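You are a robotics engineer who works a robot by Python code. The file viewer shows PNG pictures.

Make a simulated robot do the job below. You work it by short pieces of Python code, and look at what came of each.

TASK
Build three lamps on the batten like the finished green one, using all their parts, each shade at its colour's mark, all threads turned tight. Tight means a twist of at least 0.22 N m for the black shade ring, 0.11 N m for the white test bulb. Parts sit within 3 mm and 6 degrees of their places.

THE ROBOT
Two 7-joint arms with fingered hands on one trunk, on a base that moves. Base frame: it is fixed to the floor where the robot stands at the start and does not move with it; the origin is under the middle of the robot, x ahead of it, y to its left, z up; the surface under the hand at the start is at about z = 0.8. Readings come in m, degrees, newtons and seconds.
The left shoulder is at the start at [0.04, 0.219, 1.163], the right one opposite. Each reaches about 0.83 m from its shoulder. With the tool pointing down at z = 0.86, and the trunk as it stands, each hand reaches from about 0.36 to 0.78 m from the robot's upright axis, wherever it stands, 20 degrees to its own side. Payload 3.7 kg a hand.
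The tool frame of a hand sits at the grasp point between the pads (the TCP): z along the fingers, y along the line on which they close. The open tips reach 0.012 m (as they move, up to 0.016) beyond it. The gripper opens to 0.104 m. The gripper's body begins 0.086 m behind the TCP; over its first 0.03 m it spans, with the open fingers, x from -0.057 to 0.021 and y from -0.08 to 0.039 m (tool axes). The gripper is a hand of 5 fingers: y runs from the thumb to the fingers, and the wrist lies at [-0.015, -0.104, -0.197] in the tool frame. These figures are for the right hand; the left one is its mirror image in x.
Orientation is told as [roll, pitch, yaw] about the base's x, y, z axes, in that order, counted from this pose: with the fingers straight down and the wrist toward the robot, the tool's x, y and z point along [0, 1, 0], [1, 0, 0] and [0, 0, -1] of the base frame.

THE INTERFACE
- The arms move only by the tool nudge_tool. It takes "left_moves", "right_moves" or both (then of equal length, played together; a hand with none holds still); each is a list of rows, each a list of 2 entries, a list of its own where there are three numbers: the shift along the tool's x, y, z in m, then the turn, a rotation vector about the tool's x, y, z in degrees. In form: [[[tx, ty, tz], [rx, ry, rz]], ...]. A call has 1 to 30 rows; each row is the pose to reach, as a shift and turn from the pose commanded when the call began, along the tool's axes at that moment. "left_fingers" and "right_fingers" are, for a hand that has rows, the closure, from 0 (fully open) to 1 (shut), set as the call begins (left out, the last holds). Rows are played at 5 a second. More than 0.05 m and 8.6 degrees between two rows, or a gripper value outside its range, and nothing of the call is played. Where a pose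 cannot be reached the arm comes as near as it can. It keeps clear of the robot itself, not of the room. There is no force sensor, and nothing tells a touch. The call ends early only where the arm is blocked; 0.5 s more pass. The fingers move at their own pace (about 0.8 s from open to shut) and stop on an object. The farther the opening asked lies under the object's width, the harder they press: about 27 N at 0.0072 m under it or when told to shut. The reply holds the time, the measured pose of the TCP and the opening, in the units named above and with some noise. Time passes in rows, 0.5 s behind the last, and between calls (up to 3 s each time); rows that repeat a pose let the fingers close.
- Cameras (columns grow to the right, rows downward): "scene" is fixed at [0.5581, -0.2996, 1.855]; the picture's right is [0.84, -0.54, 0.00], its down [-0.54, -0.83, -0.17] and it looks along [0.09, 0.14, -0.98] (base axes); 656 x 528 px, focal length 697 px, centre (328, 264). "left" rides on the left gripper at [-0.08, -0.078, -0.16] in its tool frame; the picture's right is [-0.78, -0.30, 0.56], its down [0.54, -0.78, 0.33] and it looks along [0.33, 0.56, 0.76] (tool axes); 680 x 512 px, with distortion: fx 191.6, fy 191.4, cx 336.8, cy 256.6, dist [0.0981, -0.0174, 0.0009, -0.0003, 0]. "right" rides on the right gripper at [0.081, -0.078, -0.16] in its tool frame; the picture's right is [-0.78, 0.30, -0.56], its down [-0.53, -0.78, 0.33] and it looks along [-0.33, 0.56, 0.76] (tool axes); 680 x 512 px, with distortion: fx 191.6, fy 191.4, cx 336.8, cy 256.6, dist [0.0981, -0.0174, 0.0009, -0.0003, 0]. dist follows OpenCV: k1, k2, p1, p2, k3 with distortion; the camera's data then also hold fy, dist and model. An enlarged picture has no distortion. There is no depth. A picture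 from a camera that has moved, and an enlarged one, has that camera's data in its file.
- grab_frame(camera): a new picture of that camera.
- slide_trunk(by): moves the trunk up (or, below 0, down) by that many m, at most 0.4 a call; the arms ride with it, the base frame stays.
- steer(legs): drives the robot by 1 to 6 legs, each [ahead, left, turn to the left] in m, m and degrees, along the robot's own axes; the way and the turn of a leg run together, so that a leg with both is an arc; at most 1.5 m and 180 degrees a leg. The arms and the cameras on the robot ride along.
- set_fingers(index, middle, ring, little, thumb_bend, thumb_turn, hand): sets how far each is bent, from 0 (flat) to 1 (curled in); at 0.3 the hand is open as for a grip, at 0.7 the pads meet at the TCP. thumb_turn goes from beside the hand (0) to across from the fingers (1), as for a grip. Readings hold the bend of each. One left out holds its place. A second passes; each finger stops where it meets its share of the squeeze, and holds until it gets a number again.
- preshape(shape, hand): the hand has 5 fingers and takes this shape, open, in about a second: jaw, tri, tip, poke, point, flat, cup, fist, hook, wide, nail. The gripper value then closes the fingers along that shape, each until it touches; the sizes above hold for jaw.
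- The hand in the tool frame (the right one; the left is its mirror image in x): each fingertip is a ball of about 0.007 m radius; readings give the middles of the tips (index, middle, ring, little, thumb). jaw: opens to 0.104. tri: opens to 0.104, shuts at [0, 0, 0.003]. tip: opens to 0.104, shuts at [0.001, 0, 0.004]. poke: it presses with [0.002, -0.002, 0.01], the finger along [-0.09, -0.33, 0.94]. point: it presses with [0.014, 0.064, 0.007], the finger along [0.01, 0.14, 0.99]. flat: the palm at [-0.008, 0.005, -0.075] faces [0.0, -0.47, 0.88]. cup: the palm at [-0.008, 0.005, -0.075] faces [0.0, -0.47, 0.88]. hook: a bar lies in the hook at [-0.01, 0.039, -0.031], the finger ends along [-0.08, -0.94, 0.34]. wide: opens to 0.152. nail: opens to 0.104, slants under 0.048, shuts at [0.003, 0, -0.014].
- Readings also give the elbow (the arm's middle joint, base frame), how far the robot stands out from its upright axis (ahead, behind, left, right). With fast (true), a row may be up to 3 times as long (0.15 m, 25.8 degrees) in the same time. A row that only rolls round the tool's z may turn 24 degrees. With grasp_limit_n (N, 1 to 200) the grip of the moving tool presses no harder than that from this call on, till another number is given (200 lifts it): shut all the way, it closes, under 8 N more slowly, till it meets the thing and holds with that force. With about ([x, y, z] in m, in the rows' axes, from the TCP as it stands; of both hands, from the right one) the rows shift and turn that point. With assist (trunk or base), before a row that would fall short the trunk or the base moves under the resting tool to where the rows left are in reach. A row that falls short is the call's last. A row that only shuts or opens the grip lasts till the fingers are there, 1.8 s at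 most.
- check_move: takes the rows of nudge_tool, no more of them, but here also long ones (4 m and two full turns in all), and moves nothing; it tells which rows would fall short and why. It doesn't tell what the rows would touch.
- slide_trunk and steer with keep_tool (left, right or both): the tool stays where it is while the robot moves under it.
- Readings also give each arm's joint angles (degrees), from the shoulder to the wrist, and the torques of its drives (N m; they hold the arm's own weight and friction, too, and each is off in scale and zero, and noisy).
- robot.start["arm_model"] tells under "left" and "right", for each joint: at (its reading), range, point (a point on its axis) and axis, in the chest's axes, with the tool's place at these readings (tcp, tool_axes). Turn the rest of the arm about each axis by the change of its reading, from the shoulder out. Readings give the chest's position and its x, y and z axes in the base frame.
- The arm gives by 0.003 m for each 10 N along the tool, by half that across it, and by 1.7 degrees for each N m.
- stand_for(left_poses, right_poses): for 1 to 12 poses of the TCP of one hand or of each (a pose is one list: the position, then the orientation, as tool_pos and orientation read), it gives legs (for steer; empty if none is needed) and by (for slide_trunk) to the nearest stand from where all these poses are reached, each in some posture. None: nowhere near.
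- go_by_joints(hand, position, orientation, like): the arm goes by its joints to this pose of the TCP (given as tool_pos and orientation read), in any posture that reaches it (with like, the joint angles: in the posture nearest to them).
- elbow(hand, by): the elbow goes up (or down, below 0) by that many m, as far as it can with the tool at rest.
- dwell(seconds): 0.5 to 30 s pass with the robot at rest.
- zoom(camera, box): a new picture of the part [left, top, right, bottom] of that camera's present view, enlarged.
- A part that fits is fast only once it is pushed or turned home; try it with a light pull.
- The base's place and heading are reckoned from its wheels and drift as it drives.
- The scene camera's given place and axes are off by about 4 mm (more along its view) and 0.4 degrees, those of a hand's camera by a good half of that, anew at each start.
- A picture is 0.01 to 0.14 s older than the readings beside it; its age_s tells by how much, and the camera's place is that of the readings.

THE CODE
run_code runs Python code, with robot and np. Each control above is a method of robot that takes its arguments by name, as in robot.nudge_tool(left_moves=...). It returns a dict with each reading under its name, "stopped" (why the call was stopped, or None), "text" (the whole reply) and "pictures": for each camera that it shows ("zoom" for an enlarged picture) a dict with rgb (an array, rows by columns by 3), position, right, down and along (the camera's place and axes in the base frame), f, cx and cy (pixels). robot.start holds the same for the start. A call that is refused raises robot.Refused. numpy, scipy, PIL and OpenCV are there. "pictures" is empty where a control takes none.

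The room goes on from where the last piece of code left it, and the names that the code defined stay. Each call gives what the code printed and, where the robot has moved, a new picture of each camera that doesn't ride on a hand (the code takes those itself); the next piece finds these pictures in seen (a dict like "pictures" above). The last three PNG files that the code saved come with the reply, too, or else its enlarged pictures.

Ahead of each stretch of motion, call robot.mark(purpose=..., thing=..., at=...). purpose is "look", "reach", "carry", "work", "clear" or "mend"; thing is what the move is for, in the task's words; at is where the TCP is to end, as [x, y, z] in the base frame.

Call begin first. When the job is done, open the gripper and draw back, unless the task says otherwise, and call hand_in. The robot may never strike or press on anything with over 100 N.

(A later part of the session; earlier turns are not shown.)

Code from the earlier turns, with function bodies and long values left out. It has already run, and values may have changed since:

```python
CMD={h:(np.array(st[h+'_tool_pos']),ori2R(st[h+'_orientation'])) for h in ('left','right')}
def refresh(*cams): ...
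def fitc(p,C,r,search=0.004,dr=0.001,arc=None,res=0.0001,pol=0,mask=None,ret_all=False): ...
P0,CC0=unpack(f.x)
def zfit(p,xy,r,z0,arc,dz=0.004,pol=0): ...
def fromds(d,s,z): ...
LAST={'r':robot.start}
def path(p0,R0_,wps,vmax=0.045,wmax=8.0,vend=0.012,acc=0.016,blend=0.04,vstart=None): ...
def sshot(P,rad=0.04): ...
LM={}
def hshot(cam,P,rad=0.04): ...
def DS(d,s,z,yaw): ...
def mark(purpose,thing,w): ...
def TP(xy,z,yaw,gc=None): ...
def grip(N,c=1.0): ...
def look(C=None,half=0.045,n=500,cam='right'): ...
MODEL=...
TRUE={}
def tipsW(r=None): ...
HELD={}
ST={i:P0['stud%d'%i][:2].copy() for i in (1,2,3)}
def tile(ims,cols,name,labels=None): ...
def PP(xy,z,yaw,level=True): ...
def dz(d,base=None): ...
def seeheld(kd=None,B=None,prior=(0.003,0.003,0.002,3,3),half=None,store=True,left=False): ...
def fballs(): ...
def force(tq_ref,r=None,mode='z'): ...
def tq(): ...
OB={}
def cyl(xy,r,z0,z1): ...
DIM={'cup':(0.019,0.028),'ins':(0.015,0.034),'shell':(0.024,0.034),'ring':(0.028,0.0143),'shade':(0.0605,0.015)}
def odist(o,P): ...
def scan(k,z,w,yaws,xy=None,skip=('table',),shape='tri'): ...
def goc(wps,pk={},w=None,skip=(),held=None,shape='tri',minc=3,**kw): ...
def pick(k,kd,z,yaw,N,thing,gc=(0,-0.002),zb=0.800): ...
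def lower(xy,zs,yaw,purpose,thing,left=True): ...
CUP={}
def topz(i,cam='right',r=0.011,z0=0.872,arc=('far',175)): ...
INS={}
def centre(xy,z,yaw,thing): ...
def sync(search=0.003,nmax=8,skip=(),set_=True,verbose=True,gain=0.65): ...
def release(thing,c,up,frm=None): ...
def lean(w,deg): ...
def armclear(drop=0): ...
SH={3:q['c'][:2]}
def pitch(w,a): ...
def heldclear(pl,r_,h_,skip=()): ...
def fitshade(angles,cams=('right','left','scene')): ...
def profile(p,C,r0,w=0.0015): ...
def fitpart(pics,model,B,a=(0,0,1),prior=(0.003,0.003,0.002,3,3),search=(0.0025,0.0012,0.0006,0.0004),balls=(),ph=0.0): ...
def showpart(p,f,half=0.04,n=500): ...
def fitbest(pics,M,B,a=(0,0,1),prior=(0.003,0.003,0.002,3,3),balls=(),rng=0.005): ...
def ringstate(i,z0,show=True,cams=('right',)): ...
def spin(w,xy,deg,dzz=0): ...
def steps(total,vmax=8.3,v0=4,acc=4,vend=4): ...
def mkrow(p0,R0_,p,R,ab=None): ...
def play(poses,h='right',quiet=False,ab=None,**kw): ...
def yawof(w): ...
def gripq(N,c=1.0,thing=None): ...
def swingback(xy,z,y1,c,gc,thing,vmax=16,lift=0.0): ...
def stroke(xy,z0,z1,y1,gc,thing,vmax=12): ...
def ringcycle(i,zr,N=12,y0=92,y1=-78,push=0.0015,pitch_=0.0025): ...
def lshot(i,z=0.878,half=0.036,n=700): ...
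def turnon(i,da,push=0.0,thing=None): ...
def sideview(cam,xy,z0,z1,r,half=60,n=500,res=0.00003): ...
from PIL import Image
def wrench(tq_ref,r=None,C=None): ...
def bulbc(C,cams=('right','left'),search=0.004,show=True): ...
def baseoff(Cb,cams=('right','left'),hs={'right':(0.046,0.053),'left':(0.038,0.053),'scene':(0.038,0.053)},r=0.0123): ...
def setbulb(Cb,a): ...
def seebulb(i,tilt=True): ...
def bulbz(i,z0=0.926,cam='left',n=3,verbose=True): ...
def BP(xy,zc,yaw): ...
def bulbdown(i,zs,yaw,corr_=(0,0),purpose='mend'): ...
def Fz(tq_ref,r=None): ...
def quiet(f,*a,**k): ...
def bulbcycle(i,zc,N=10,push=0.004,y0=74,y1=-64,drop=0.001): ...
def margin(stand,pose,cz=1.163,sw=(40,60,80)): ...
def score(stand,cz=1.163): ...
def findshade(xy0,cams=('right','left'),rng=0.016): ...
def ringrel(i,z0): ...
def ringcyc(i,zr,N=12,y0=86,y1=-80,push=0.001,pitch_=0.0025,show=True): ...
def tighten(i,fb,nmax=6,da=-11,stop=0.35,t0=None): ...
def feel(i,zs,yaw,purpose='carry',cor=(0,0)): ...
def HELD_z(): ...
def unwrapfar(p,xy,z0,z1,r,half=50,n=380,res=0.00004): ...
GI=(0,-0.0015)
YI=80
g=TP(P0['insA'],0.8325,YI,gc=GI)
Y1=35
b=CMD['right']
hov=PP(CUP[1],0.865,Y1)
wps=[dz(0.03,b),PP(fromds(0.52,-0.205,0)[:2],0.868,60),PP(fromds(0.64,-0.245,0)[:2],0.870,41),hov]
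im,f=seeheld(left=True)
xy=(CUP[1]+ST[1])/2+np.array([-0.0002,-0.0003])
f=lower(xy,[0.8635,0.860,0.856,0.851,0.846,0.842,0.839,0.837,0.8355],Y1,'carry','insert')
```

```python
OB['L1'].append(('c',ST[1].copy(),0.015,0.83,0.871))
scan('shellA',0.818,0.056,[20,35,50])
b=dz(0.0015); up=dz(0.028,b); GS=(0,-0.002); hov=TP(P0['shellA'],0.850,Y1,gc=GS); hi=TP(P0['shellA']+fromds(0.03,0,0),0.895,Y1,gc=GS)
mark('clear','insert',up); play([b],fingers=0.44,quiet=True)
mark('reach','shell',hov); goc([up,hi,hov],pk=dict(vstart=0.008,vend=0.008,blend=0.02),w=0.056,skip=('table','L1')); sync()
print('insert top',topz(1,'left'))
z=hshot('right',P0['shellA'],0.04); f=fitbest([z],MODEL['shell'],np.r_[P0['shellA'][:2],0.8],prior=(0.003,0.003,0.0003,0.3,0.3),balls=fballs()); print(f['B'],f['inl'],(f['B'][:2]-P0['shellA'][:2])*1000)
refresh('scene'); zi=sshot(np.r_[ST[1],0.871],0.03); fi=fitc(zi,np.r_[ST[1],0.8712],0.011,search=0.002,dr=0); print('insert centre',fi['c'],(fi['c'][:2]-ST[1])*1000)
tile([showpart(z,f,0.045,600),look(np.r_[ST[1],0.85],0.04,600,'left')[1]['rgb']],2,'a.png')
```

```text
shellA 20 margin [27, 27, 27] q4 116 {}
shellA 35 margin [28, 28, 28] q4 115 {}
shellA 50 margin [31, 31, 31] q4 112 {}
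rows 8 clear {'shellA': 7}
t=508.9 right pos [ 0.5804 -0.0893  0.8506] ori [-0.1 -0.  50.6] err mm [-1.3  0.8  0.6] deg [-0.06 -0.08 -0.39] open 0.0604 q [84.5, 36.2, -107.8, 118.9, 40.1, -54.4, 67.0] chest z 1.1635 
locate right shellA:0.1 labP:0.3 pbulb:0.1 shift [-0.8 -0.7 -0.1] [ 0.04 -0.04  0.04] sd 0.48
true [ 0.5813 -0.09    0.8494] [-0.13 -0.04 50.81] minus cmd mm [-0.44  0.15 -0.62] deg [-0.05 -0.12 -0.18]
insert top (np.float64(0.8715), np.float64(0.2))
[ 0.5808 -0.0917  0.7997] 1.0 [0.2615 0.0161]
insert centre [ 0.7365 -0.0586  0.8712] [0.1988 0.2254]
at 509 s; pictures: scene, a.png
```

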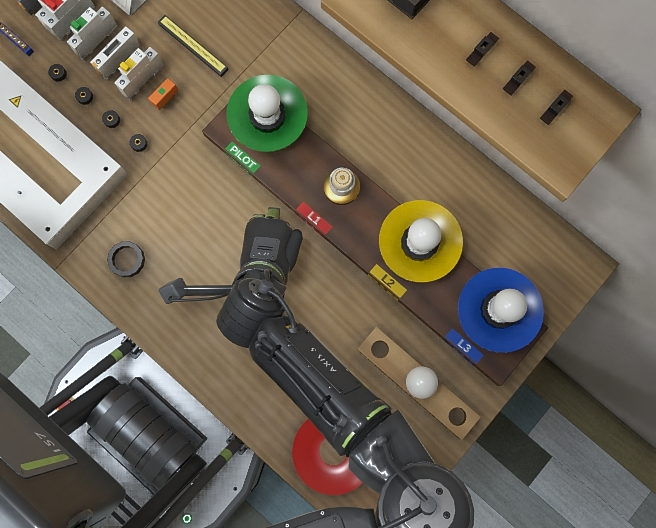

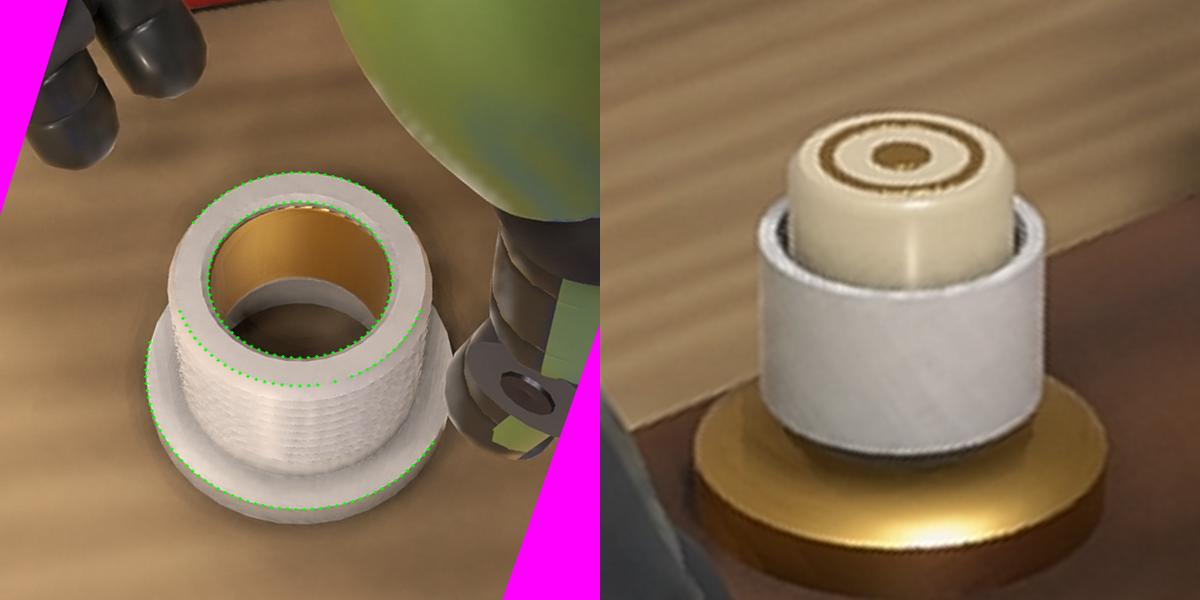

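```python
g=TP(P0['shellA'],0.818,Y1,gc=GS); mark('reach','shell',g)
goc([g],pk=dict(vend=0.004,acc=0.008),quiet=True)
grip(20); LM.pop('shellA',None); OB.pop('shellA',None); sync(set_=False)
im,f=seeheld('shell',np.r_[P0['shellA'][:2],0.8]); assert f['inl']>0.85 and abs(f['tilt']).max()<3
INS[1]=fi['c'][:2]; b=CMD['right']; hov=PP(ST[1],0.876,Y1)
wps=[dz(0.04,b),PP(fromds(0.62,-0.254,0)[:2],0.881,Y1),hov]
mark('carry','shell',hov); goc(wps,pk=dict(vstart=0.008,vend=0.006,blend=0.035),w=0.04,held=DIM['shell'],skip=('table',))
sync(); im,f=seeheld(left=True); print('off',(f['B'][:2]-ST[1])*1000); tile([im],1,'a.png')
```

```text
t=512.1 right pos [ 0.5822 -0.0915  0.8175] ori [-0.2  0.1 50.8] err mm [ 0.5 -1.4 -0.5] deg [-0.2  -0.09 -0.19] open 0.0303 q [81.1, 35.4, -109.6, 116.3, 35.4, -52.1, 68.5] chest z 1.1624 
[[0.0084, 0.0197, 0.0035], [-0.0094, 0.0191, 0.0045], [-0.0246, -0.0064, -0.0562], [-0.0354, -0.0084, -0.063], [-0.0001, -0.0276, 0.0031]] [0.59, 0.6, 0.95, 0.97, 0.56, 1.0]
locate right labP:0.1 pbulb:0.1 shift [-0.3  0.1  0.8] [-0.03 -0.04  0.02] sd 0.54
true [ 0.582  -0.0907  0.8177] [-0.12 -0.03 50.84] minus cmd mm [ 0.25 -0.6  -0.35] deg [-0.05 -0.11 -0.14]
shell B [ 0.5796 -0.0938  0.7996] tilt [0.16 0.6 ] | in tool mm [-0.01 -3.89 18.09] axis deg [0.14 0.6 ] | inl 0.99 n 169 med 0.048 sd [0.19 0.1  0.25 0.19 0.19]
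rows 8 clear {'L1': 5}
t=514.5 right pos [ 0.7387 -0.0571  0.8958] ori [ 0.  -0.6 50.9] err mm [-0.  -1.1  1.7] deg [-0.09 -0.11 -0.09] open 0.0268 q [91.8, 27.9, -106.0, 84.2, 73.7, -40.8, 31.9] chest z 1.1619 
locate right pbulb:0.1 lab1:0.2 labP:0.2 shift [-0.4  0.   0.4] [ 0.01 -0.04 -0.02] sd 0.47
true [ 0.7382 -0.0564  0.8941] [ 0.15 -0.64 51.1 ] minus cmd mm [-0.53 -0.44 -0.03] deg [ 0.04 -0.02  0.11]
shell B [ 0.7351 -0.0584  0.8767] tilt [ 0.75 -0.39] | in tool mm [ 1.14 -3.67 17.32] axis deg [-0.67  0.81] | inl 0.95 n 355 med 0.071 sd [0.09 0.08 0.05 0.12 0.14]
off [-1.2782  0.4572]
at 515 s; pictures: scene, a.png
```

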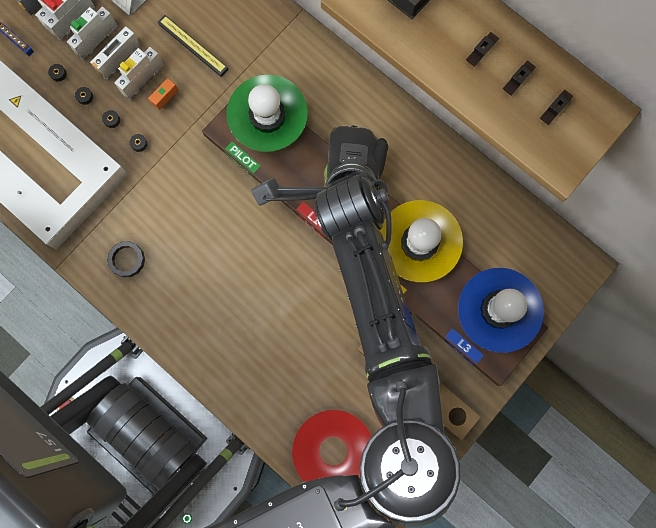

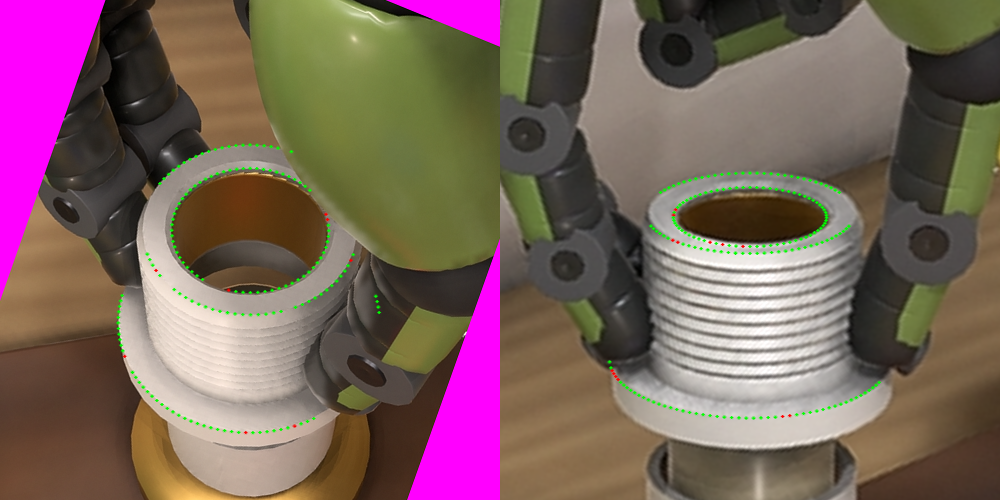

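```python
xy=ST[1]+np.array([0.0003,0.0001]); TS0=tq()
f=lower(xy,[0.875,0.8735,0.871,0.868,0.865,0.862,0.8595],Y1,'carry','shell')
print('top',topz(1,'right',0.01343,0.894),tq())
```

```text
t=516.3 right pos [ 0.739  -0.0565  0.8786] ori [-0.5 -0.7 50.9] err mm [-0.5  0.2  1.7] deg [ 0.02  0.2  -0.09] open 0.0273 q [91.8, 26.9, -108.3, 83.1, 73.1, -38.9, 32.8] chest z 1.1586 
Fz 2.8 | F(robot axes) [-2.1 -2.   5.1]
locate right pbulb:0.2 lab1:0.2 labP:0.1 shift [ 0.2  0.1 -0.8] [-0.03 -0.03  0.06] sd 0.46
true [ 0.7402 -0.0563  0.8793] [-0.33 -0.77 51.03] minus cmd mm [0.7  0.32 2.4 ] deg [0.19 0.29 0.05]
shell B [ 0.7378 -0.0582  0.8614] tilt [-0.31  0.09] | in tool mm [ 0.78 -3.23 17.88] axis deg [-0.02  0.65] | inl 0.97 n 171 med 0.050 sd [0.2  0.12 0.26 0.2  0.21]
off mm [1.1778 0.4942]
top (np.float64(0.8962), np.float64(0.5)) [16.55 -0.92  5.13 -1.48 -0.29  0.58  0.1 ]
at 516 s; pictures: scene, a.png
```

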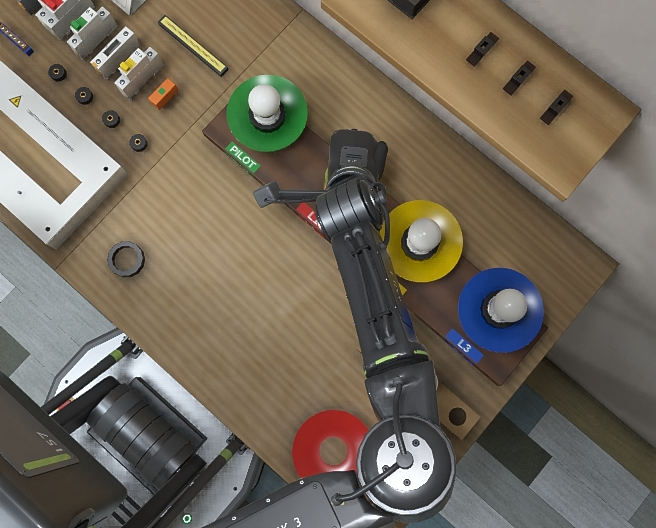

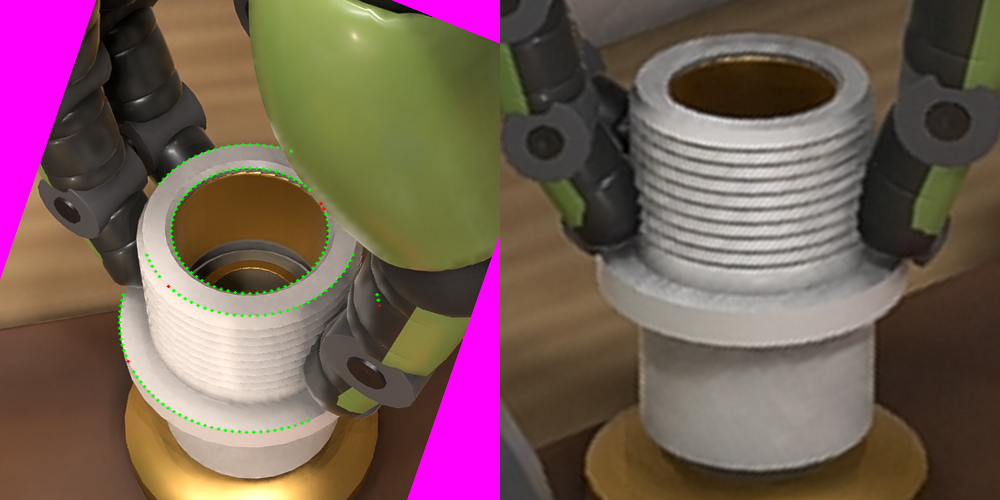

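```python
xy=ST[1]+np.array([-0.0002,-0.0001])
rows=[PP(xy,z,Y1) for z in (0.856,0.852,0.848,0.845)]; mark('work','shell',rows[-1]); play(rows); print(force(TS0)); sync(set_=False); print('top',topz(1,'right',0.01343,0.893),topz(1,'left',0.01343,0.893))
rows=[PP(xy,z,Y1) for z in (0.852,0.860,0.8655)]; mark('work','shell',rows[-1]); play(rows); print(force(TS0)); sync(set_=False); print('top',topz(1,'right',0.01343,0.893),topz(1,'left',0.01343,0.893))
im,f=seeheld(store=False); print('off',(f['B'][:2]-ST[1])*1000); tile([im,look(np.r_[ST[1],0.868],0.04,500,'left')[1]['rgb']],2,'a.png')
scan('red',0.807,0.138,[45,60,75,90],shape='jaw')
```

```text
t=517.7 right pos [ 0.7388 -0.0553  0.8747] ori [-0.7 -1.4 50.8] err mm [-0.2  1.6 12.3] deg [ 0.44 -0.39 -0.19] open 0.0216 q [90.8, 26.7, -108.2, 82.8, 71.3, -38.1, 33.8] chest z 1.1576 
Fz 14.5 | F(robot axes) [-2.3 -1.7 16.7]
locate right pbulb:0.3 lab1:0.1 labP:0.3 shift [1.1 1.  0.7] [-0.03 -0.02  0.01] sd 0.47
true [ 0.7394 -0.0549  0.8738] [-0.49 -1.36 51.  ] minus cmd mm [ 0.34  2.01 11.37] deg [ 0.55 -0.2   0.01]
top (np.float64(0.8933), np.float64(0.2)) (np.float64(0.8929), np.float64(1.1))
t=518.8 right pos [ 0.7379 -0.0568  0.884 ] ori [-0.7 -0.9 50.9] err mm [-1.1  0.1  1.1] deg [ 0.05 -0.08 -0.09] open 0.0196 q [91.9, 27.4, -107.6, 84.2, 72.1, -39.7, 33.4] chest z 1.1579 
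Fz -0.0 | F(robot axes) [-0.8  0.6  0. ]
locate right pbulb:0.3 lab1:0.2 labP:0.3 shift [-0.3  0.1  1.1] [-0.01 -0.08  0.08] sd 0.46
true [ 0.7392 -0.0562  0.882 ] [-0.54 -0.87 51.08] minus cmd mm [ 0.22  0.64 -0.85] deg [0.14 0.07 0.1 ]
top (np.float64(0.8984), np.float64(1.5)) (np.float64(0.8889), np.float64(2.4))
shell B [ 0.7377 -0.0585  0.8661] tilt [-0.13  0.34] | in tool mm [-0.09 -2.93 15.92] axis deg [-0.22  1.06] | inl 0.96 n 163 med 0.052 sd [0.21 0.11 0.27 0.2  0.2 ]
off [1.4029 0.3662]
red 45 margin [12, 12, 12] q4 131 {}
red 60 margin [17, 17, 17] q4 126 {}
red 75 margin [14, 22, 22] q4 121 {}
red 90 margin [7, 24, 26] q4 117 {}
at 519 s; pictures: scene, a.png
```

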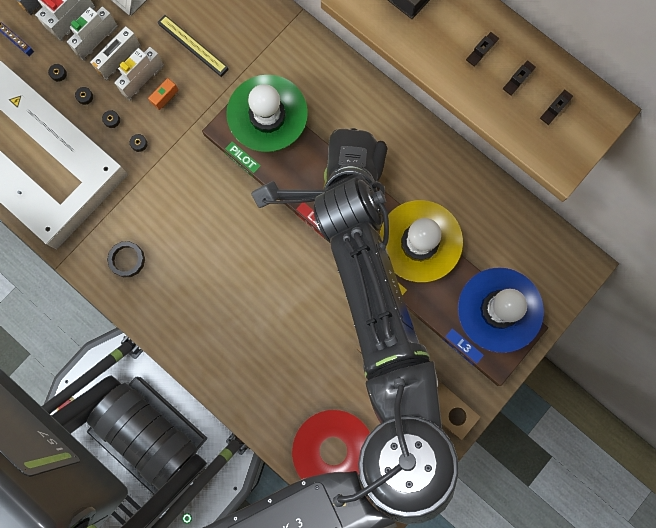

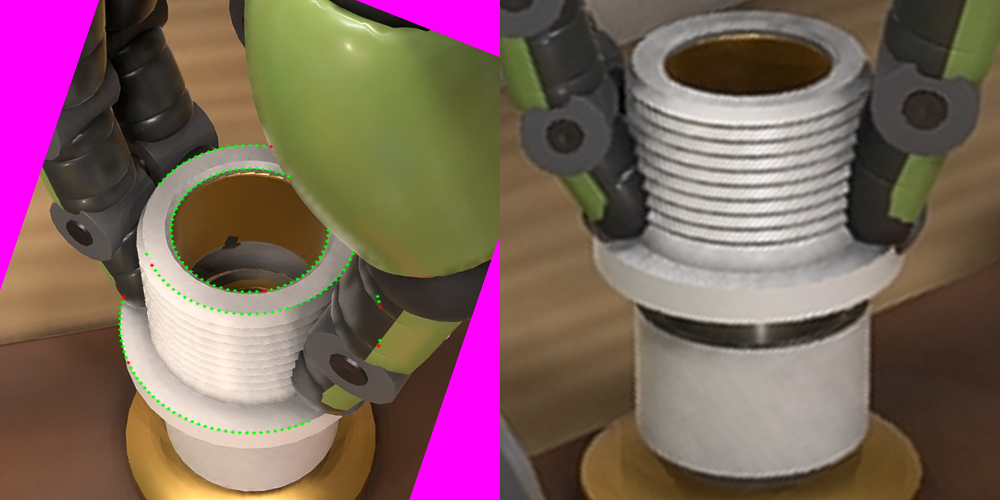

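```python
print(LAST['r']['right_fingertips'])
HELD.update(B=TRUE['p'][1].T@(f['B']-TRUE['p'][0]),a=TRUE['p'][1].T@f['a'])
rows=[PP(ST[1]+[-0.0006,-0.0002],z,Y1) for z in (0.869,0.873,0.8755)]; mark('mend','shell',rows[-1]); r=play(rows,fingers=1.0,grasp_limit_n=9); print(r['right_fingertips'])
sync(); im,f=seeheld(left=True); print('off',(f['B'][:2]-ST[1])*1000); tile([im],1,'a.png'); print('insert top',topz(1,'right'))
```

```text
[[0.0085, 0.0153, 0.0041], [-0.0098, 0.0174, 0.0026], [-0.0264, -0.004, -0.0662], [-0.0371, -0.0069, -0.0704], [0.0015, -0.0217, 0.0037]]
t=519.8 right pos [ 0.7381 -0.0571  0.8928] ori [-0.2 -1.1 50.9] err mm [ 0.8 -0.2  1.3] deg [ 0.04 -0.01 -0.09] open 0.0227 q [92.4, 28.1, -106.9, 84.9, 72.9, -40.1, 33.1] chest z 1.1578 
[[0.0085, 0.0153, 0.0041], [-0.0087, 0.015, 0.0028], [-0.0264, -0.004, -0.0662], [-0.0371, -0.0069, -0.0704], [0.0001, -0.0232, 0.0033]]
locate right pbulb:0.3 lab1:0.8 r1:1.2 labP:0.2 shift [-0.5  0.4 -0.3] [-0.05  0.    0.06] sd 0.49
true [ 0.7385 -0.057   0.8918] [-0.06 -1.24 50.97] minus cmd mm [ 1.17 -0.12  0.28] deg [ 0.24  0.01 -0.02]
shell B [ 0.7363 -0.0596  0.8765] tilt [1.29 0.1 ] | in tool mm [ 0.07 -3.76 15.14] axis deg [-0.99  2.13] | inl 0.96 n 338 med 0.078 sd [0.09 0.08 0.05 0.12 0.14]
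off [-0.084  -0.8094]
insert top (np.float64(0.8677), np.float64(1.0))
at 520 s; pictures: scene, a.png
```

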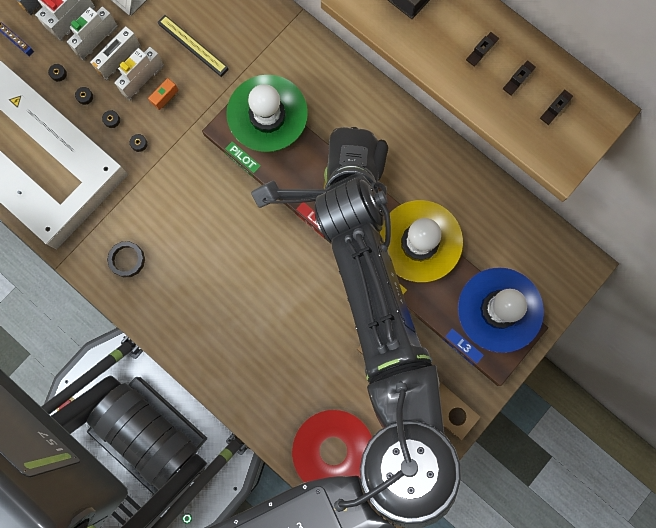

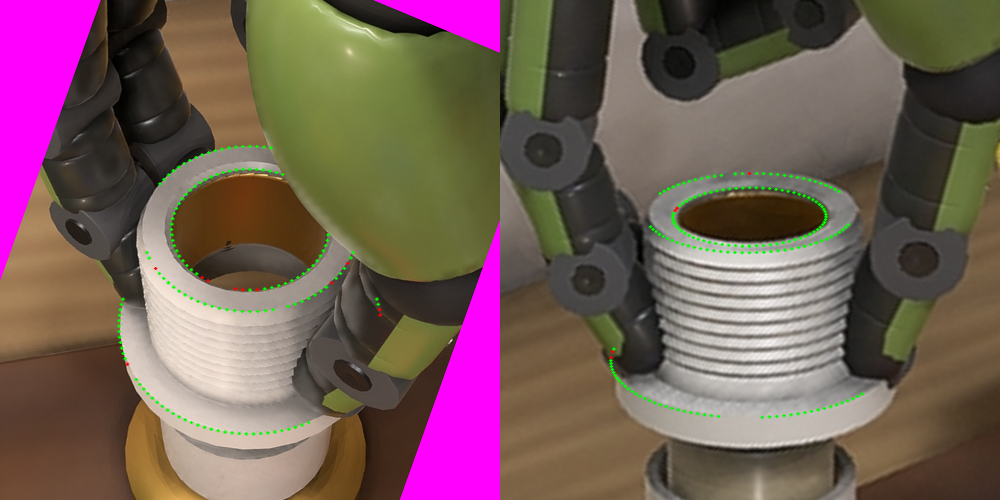

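```python
xy=ST[1]+np.array([-0.0002,0.0001]); TS0=tq()
f=lower(xy,[0.874,0.871,0.868,0.865,0.863,0.8618],Y1,'mend','shell')
print('top',topz(1,'right',0.01343,0.895),tq())
```

```text
t=521.8 right pos [ 0.7373 -0.0551  0.8783] ori [-1.1 -2.  50.7] err mm [-0.7  1.   1.2] deg [-0.17  0.   -0.31] open 0.0226 q [91.4, 27.7, -108.6, 85.3, 68.5, -38.0, 36.6] chest z 1.159 
Fz -0.4 | F(robot axes) [ 1.2 -1.1 -0.3]
locate right pbulb:0.3 lab1:0.2 labP:0.3 shift [0.7 0.5 0.4] [-0.02 -0.04  0.05] sd 0.46
true [ 0.7378 -0.0561  0.8773] [-1.02 -1.99 50.99] minus cmd mm [-0.18  0.03  0.21] deg [-0.13  0.07 -0.02]
shell B [ 0.7363 -0.0585  0.8614] tilt [0.13 0.05] | in tool mm [-0.05 -3.35 15.81] axis deg [-1.09  2.12] | inl 0.98 n 159 med 0.049 sd [0.21 0.11 0.26 0.2  0.19]
off mm [0.1789 0.2567]
top (np.float64(0.8945), np.float64(0.4)) [18.58 -0.52  6.   -0.45 -0.09  0.9   0.27]
at 522 s; pictures: scene, a.png
```

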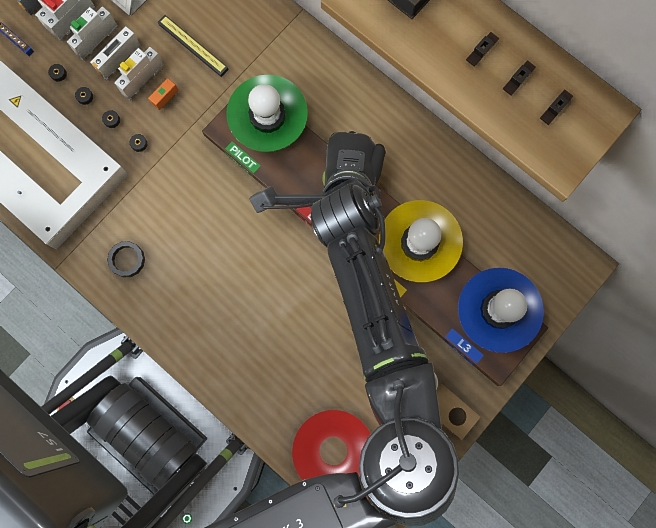

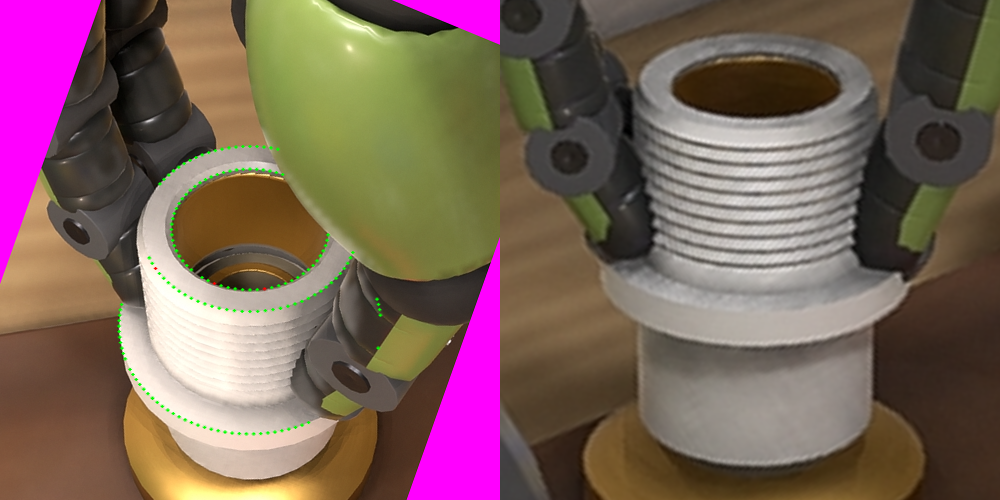

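```python
g=TP(ST[1],0.8875,Y1,gc=(0,-0.0025)); b=CMD['right']; mark('mend','shell',g)
play([b,b]+path(*b,[g],vstart=0.003,vend=0.003,acc=0.003),fingers=0.46,quiet=True); sync()
print('top',topz(1,'right',0.01343,0.894))
zs=[hshot(c,np.r_[ST[1],0.878],0.04) for c in ('right','left')]; f=fitbest(zs,MODEL['shell'],np.r_[ST[1],0.861],balls=fballs()); print(f['B'],f['tilt'],f['inl'],(f['B'][:2]-ST[1])*1000)
tile([showpart(z,f,0.04,600) for z in zs],2,'a.png')
```

```text
locate right pbulb:0.3 lab1:0.2 labP:0.3 shift [0.4 0.4 0.3] [-0.03 -0.    0.02] sd 0.47
true [ 0.7372 -0.0569  0.8866] [-0.09 -0.07 51.01] minus cmd mm [-0.73  0.01 -0.89] deg [-0.   -0.11  0.02]
top (np.float64(0.895), np.float64(0.1))
[ 0.7363 -0.059   0.8617] [ 0.3889 -0.0446] 0.9137055837563451 [-0.0737 -0.1872]
at 524 s; pictures: scene, a.png
```

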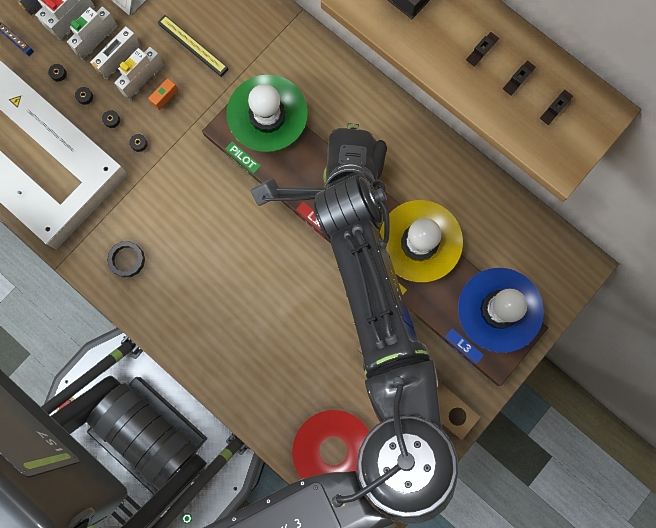

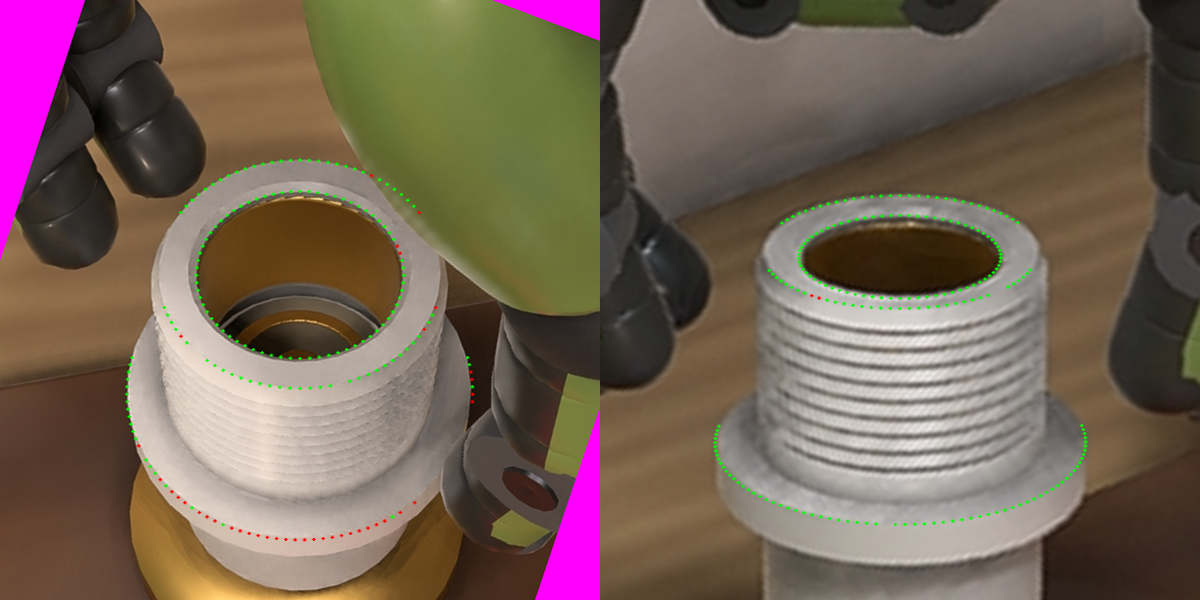

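```python
mark('work','shell',CMD['right']); r=grip(14); TS0=tq(); b=CMD['right']
rows=[dz(-d,b) for d in (0.003,0.007,0.010,0.012)]; mark('work','shell',rows[-1]); r=play(rows); print(r['right_fingertips']); print(force(TS0)); sync(set_=False); zt=topz(1,'right',0.01343,0.893); print('top',zt)
zp=TRUE['p'][0][2]; print('tool sank',zp-b[0][2])
tile([look(np.r_[ST[1],0.88],0.04,500)[1]['rgb'],look(np.r_[ST[1],0.868],0.04,500,'left')[1]['rgb']],2,'a.png')
```

```text
t=526.2 right pos [ 0.7366 -0.0577  0.8875] ori [-0.3  0.  50.9] err mm [-0.8 -0.8  0.6] deg [-0.19 -0.19 -0.09] open 0.0307 q [92.5, 27.1, -107.9, 83.9, 74.2, -40.3, 32.5] chest z 1.159 
[[0.009, 0.0197, 0.0044], [-0.0091, 0.0221, 0.0046], [-0.0247, -0.0073, -0.0611], [-0.0358, -0.0076, -0.0668], [-0.0004, -0.0249, 0.0029]] [0.6, 0.59, 0.99, 1.0, 0.57, 1.0]
t=527.5 right pos [ 0.7366 -0.0567  0.8842] ori [-0.3 -0.4 50.7] err mm [-0.8  0.2  9.3] deg [ 0.12 -0.44 -0.29] open 0.0308 q [91.9, 27.0, -107.8, 83.4, 73.5, -39.7, 32.6] chest z 1.16 
[[0.009, 0.0197, 0.0044], [-0.0088, 0.0217, 0.0043], [-0.025, -0.0056, -0.0643], [-0.0362, -0.0053, -0.0703], [-0.0004, -0.0249, 0.0029]]
Fz 10.4 | F(robot axes) [-0.4 -0.1 10.8]
locate right pbulb:0.0 lab1:0.1 labP:0.1 shift [-0.9  0.1  0.3] [-0.   -0.04  0.  ] sd 0.46
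true [ 0.7376 -0.056   0.8838] [-0.2  -0.36 50.98] minus cmd mm [0.18 0.86 8.84] deg [ 0.16 -0.33 -0.02]
top (np.float64(0.8935), np.float64(0.1))
tool sank -0.0031561651314655492
at 528 s; pictures: scene, a.png
```

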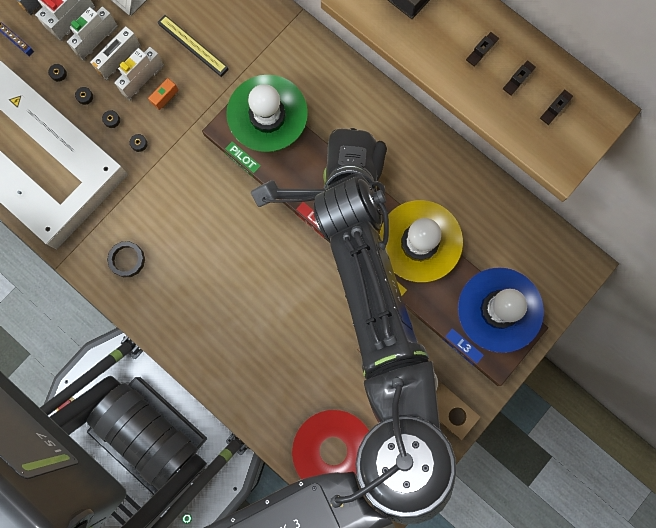

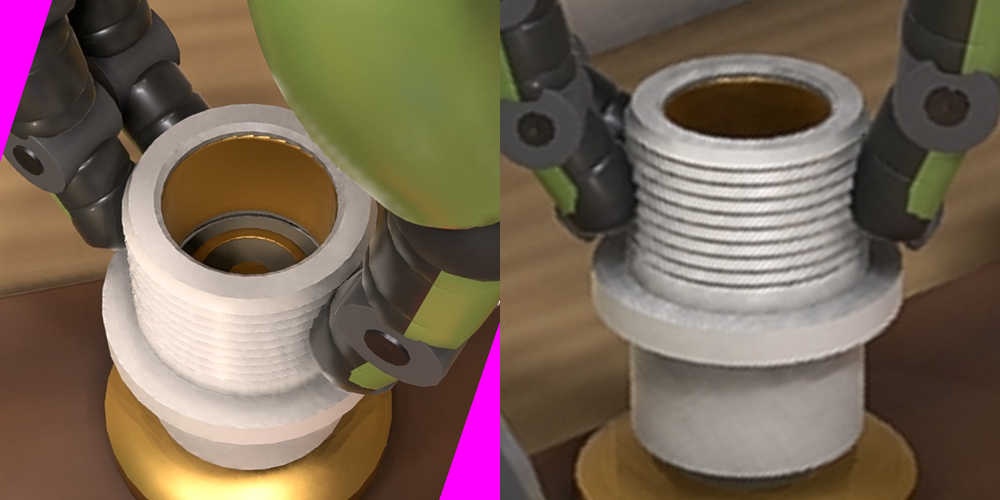

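```python
def shellgap(i,cam='left'):
    """rows of the near side: flange underside against the cup's lower edge"""
    im,zz=sideview(cam,ST[i],0.832,0.897,0.0192,half=25,n=120,res=0.00005); return im
def ztop(i,n=3): return np.mean([topz(i,'right',0.01343,0.893)[0] for k in range(n)])
def zins(i,n=2):
    z=hshot('right',np.r_[ST[i],0.88],0.03); return zfit(z,ST[i],0.011,0.871,('far',50),0.003)[:2]
S0=shellgap(1); print(ztop(1),zins(1))
rows=[dz(-d,b) for d in (0.015,0.018,0.021)]; mark('work','shell',rows[-1]); r=play(rows); print(r['right_fingertips']); print(force(TS0)); sync(set_=False); print('top',ztop(1),zins(1))
S1=shellgap(1); print('tool sank',TRUE['p'][0][2]-b[0][2])
Image.fromarray(np.hstack([S0,S1])).save('b.png')
tile([look(np.r_[ST[1],0.88],0.04,500)[1]['rgb'],look(np.r_[ST[1],0.868],0.04,500,'left')[1]['rgb']],2,'a.png')
```

```text
0.8935 (np.float64(0.8752), np.float64(0.1))
t=528.5 right pos [ 0.7381 -0.055   0.8805] ori [-0.2 -0.7 50.7] err mm [ 0.7  1.9 14.6] deg [ 0.42 -0.55 -0.29] open 0.0321 q [91.2, 26.9, -107.7, 83.0, 72.7, -39.1, 32.9] chest z 1.1592 
[[0.0089, 0.019, 0.0031], [-0.0089, 0.0196, 0.0037], [-0.0244, -0.005, -0.0649], [-0.0362, -0.0053, -0.0703], [-0.0004, -0.0258, 0.0031]]
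Fz 17.9 | F(robot axes) [-0.9 -1.2 19.1]
locate right pbulb:0.4 lab1:0.1 labP:0.3 shift [0.2 0.4 0.4] [-0.02 -0.09  0.07] sd 0.46
true [ 0.738  -0.0553  0.8802] [-0.21 -0.79 50.91] minus cmd mm [ 0.51  1.58 14.31] deg [ 0.49 -0.61 -0.08]
top 0.8934000000000001 (np.float64(0.8751), np.float64(0.1))
tool sank -0.006687567775685133
at 529 s; pictures: scene, b.png, a.png
```

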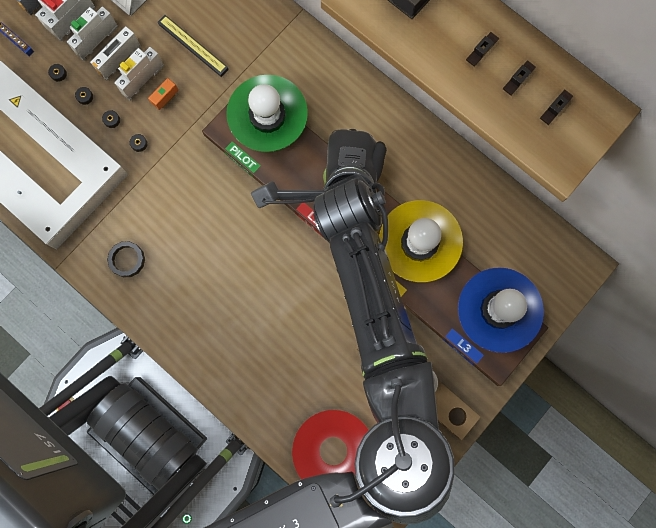

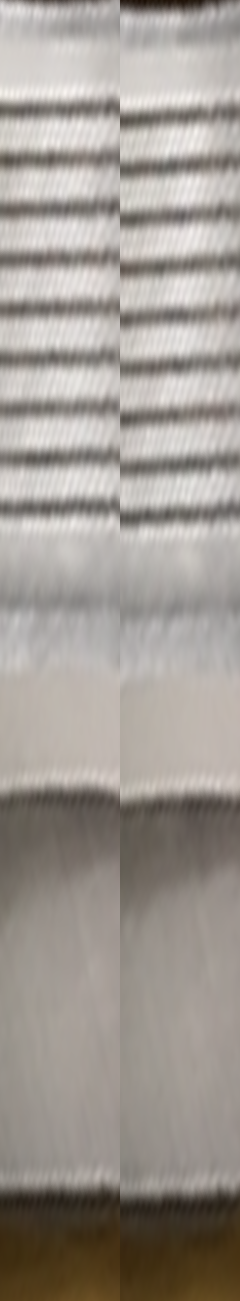

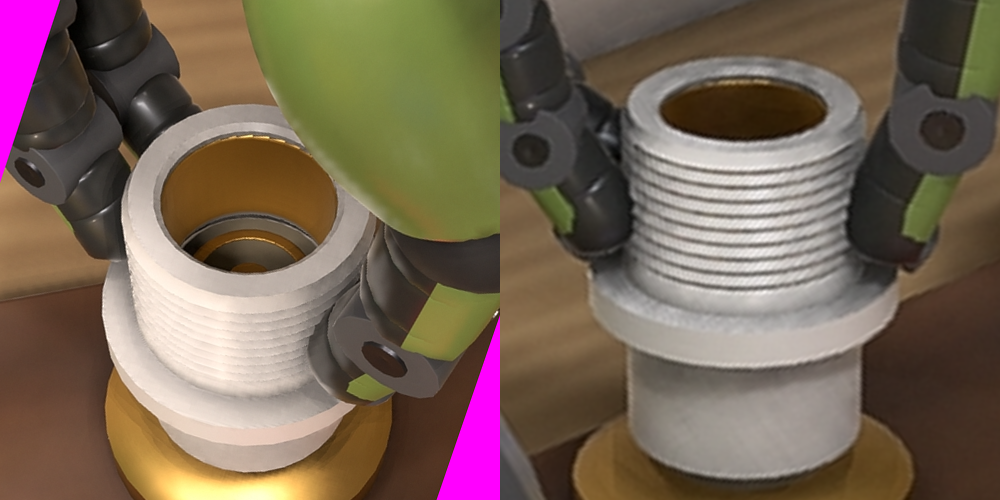

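```python
zn=0.8808-b[0][2]
rows=[dz(zn+d,b) for d in (-0.008,-0.002,0.002,0.0038)]; mark('work','shell',rows[-1]); r=play(rows); print(force(TS0)); sync(set_=False); print('top',ztop(1,2))
tile([look(np.r_[ST[1],0.88],0.04,500)[1]['rgb'],look(np.r_[ST[1],0.868],0.04,500,'left')[1]['rgb']],2,'a.png')
```

```text
t=529.6 right pos [ 0.7366 -0.0557  0.885 ] ori [-0.3  0.  50.8] err mm [-0.8  1.2  0.4] deg [-0.19 -0.19 -0.19] open 0.0301 q [91.7, 27.2, -107.3, 83.8, 73.4, -40.4, 32.6] chest z 1.16 
Fz -1.9 | F(robot axes) [ 2.1  2.  -4.2]
locate right pbulb:0.2 lab1:0.2 labP:0.1 shift [ 0.1 -0.3 -0.5] [-0.   -0.02  0.06] sd 0.46
true [ 0.7375 -0.0563  0.8824] [-0.11 -0.04 51.02] minus cmd mm [ 0.09  0.55 -2.19] deg [-0.04 -0.07  0.02]
top 0.8933
at 530 s; pictures: scene, a.png
```

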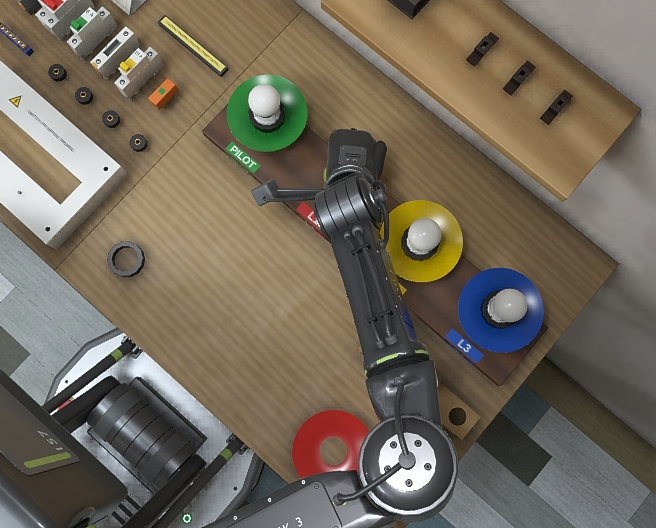

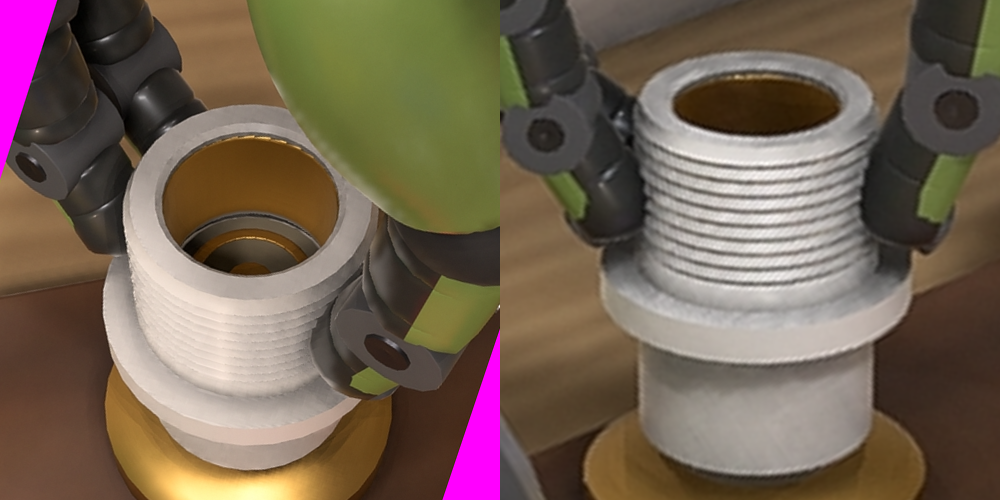

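```python
im,f=seeheld('shell',np.r_[ST[1],0.860],store=False); SH[1]=(f['B'][:2]+2*ST[1])/3; print('SH1',SH[1])
OB['L1']+=[('c',ST[1].copy(),0.025,0.86,0.866),('c',ST[1].copy(),0.0195,0.86,0.894)]
b=dz(-0.003); up=dz(0.032,b); YB=62
gred=pitch(TP(P0['red'],0.8063,YB,gc=(-0.006,-0.0015)),-1.4); hov=dz(0.030,gred)
mark('clear','shell',up); play([b],fingers=0.42,quiet=True)
mark('reach','red shade',hov); goc([up,DS(0.53,-0.37,0.912,50),hov],pk=dict(vstart=0.008,vend=0.008,blend=0.03),w=0.06,skip=('table','L1'))
r=robot.preshape(shape='wide',hand='right'); LAST['r']=r; sync()
f=findshade(P0['red'],rng=0.006)
```

```text
shell B [ 0.7369 -0.0588  0.8594] tilt [-0.05 -0.2 ] | in tool mm [-1.03 -2.3  22.98] axis deg [-0.2  -0.14] | inl 0.98 n 174 med 0.062 sd [0.19 0.11 0.24 0.2  0.2 ]
SH1 [ 0.7365 -0.0588]
rows 13 clear {'red': 9}
t=534.4 right pos [ 0.5051 -0.3786  0.8381] ori [-0.3 -1.4 78. ] err mm [0.4 2.  1.8] deg [-0.06 -0.29  0.01] open 0.0607 q [89.9, 100.3, -119.7, 129.9, 99.2, -36.3, -47.3] chest z 1.1599 
locate right lab1:0.2 pbulb:0.1 shift [-0.4 -0.6  0.3] [ 0.01 -0.06 -0.02] sd 0.89
true [ 0.5067 -0.3791  0.8369] [-0.13 -1.4  78.26] minus cmd mm [1.97 1.49 0.58] deg [-0.03 -0.13  0.27]
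[ 0.5114 -0.3828  0.7997] [0.3707 0.0673] 0.9904761904761905 420 moved [1.1294 0.5758]
at 535 s; pictures: scene, a.png
```

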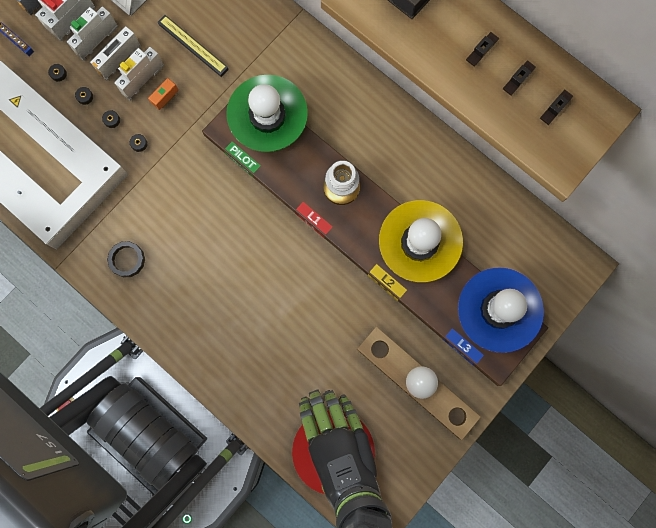

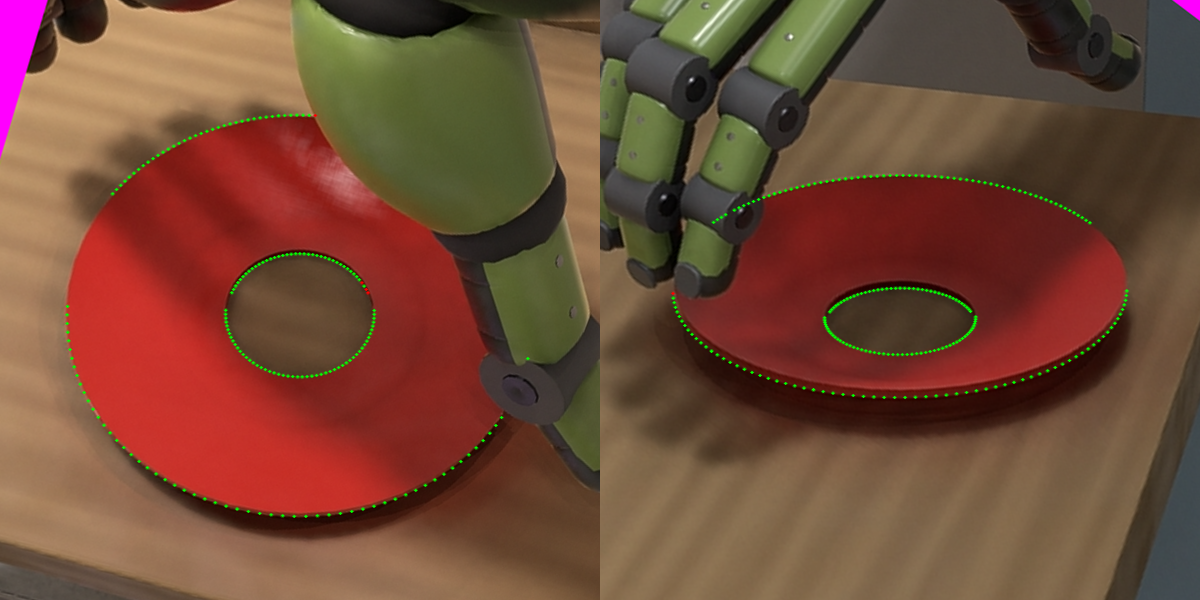

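```python
P0['red']=np.r_[f['B'][:2],0.8022]; LM.pop('red',None)
g=pitch(TP(P0['red'],0.8061,YB,gc=(-0.006,-0.0015)),-1.3); mark('reach','red shade',g)
r=goc([g],pk=dict(vstart=0.005,vend=0.004,acc=0.007),fingers=0.09,quiet=True)
grip(6,0.25); OB.pop('red',None); sync(set_=False)
p,R=TRUE['p']; HELD.update(kind='shade',B=R.T@(np.r_[P0['red'][:2],0.8]-p),a=R.T@np.array([0,0,1.]))
f=fitshade((0,4,-4),cams=('right','left')); print(tipsW()[:,2])
```

```text
t=537.9 right pos [ 0.5033 -0.3814  0.8058] ori [-0.3 -1.4 78. ] err mm [-2.5 -1.3 -0.3] deg [ 0.04 -0.31  0.01] open 0.1205 q [86.7, 97.0, -123.6, 127.0, 98.7, -29.6, -49.9] chest z 1.1599 
[[0.0058, 0.0647, -0.0013], [-0.0113, 0.0661, -0.0007], [-0.0264, 0.063, -0.0021], [-0.0435, 0.0605, -0.0212], [0.0004, -0.0645, -0.0022]] [0.28, 0.26, 0.28, 0.27, 0.13, 0.98]
locate right pbulb:0.0 shift [-0.1  0.1  0.1] [-0.02 -0.01  0.  ] sd 0.98
true [ 0.5052 -0.3802  0.8057] [-0.15 -1.48 78.24] minus cmd mm [-0.56 -0.17 -0.42] deg [ 0.15 -0.18  0.25]
[ 0.5118 -0.382   0.7996] [0.3242 0.0787] 0.9765013054830287 383 0.05669636448272741 [-0.0067 -0.0006  0.0061] [-0.4497  1.624 ]
0 radius 0.0662 height over rim middle -0.0045
1 radius 0.0666 height over rim middle -0.0049
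2 radius 0.0663 height over rim middle -0.0035
3 radius 0.0705 height over rim middle 0.0157
4 radius 0.0645 height over rim middle -0.0072
[0.8086 0.8081 0.8095 0.8286 0.8062]
at 538 s; pictures: scene, a.png
```

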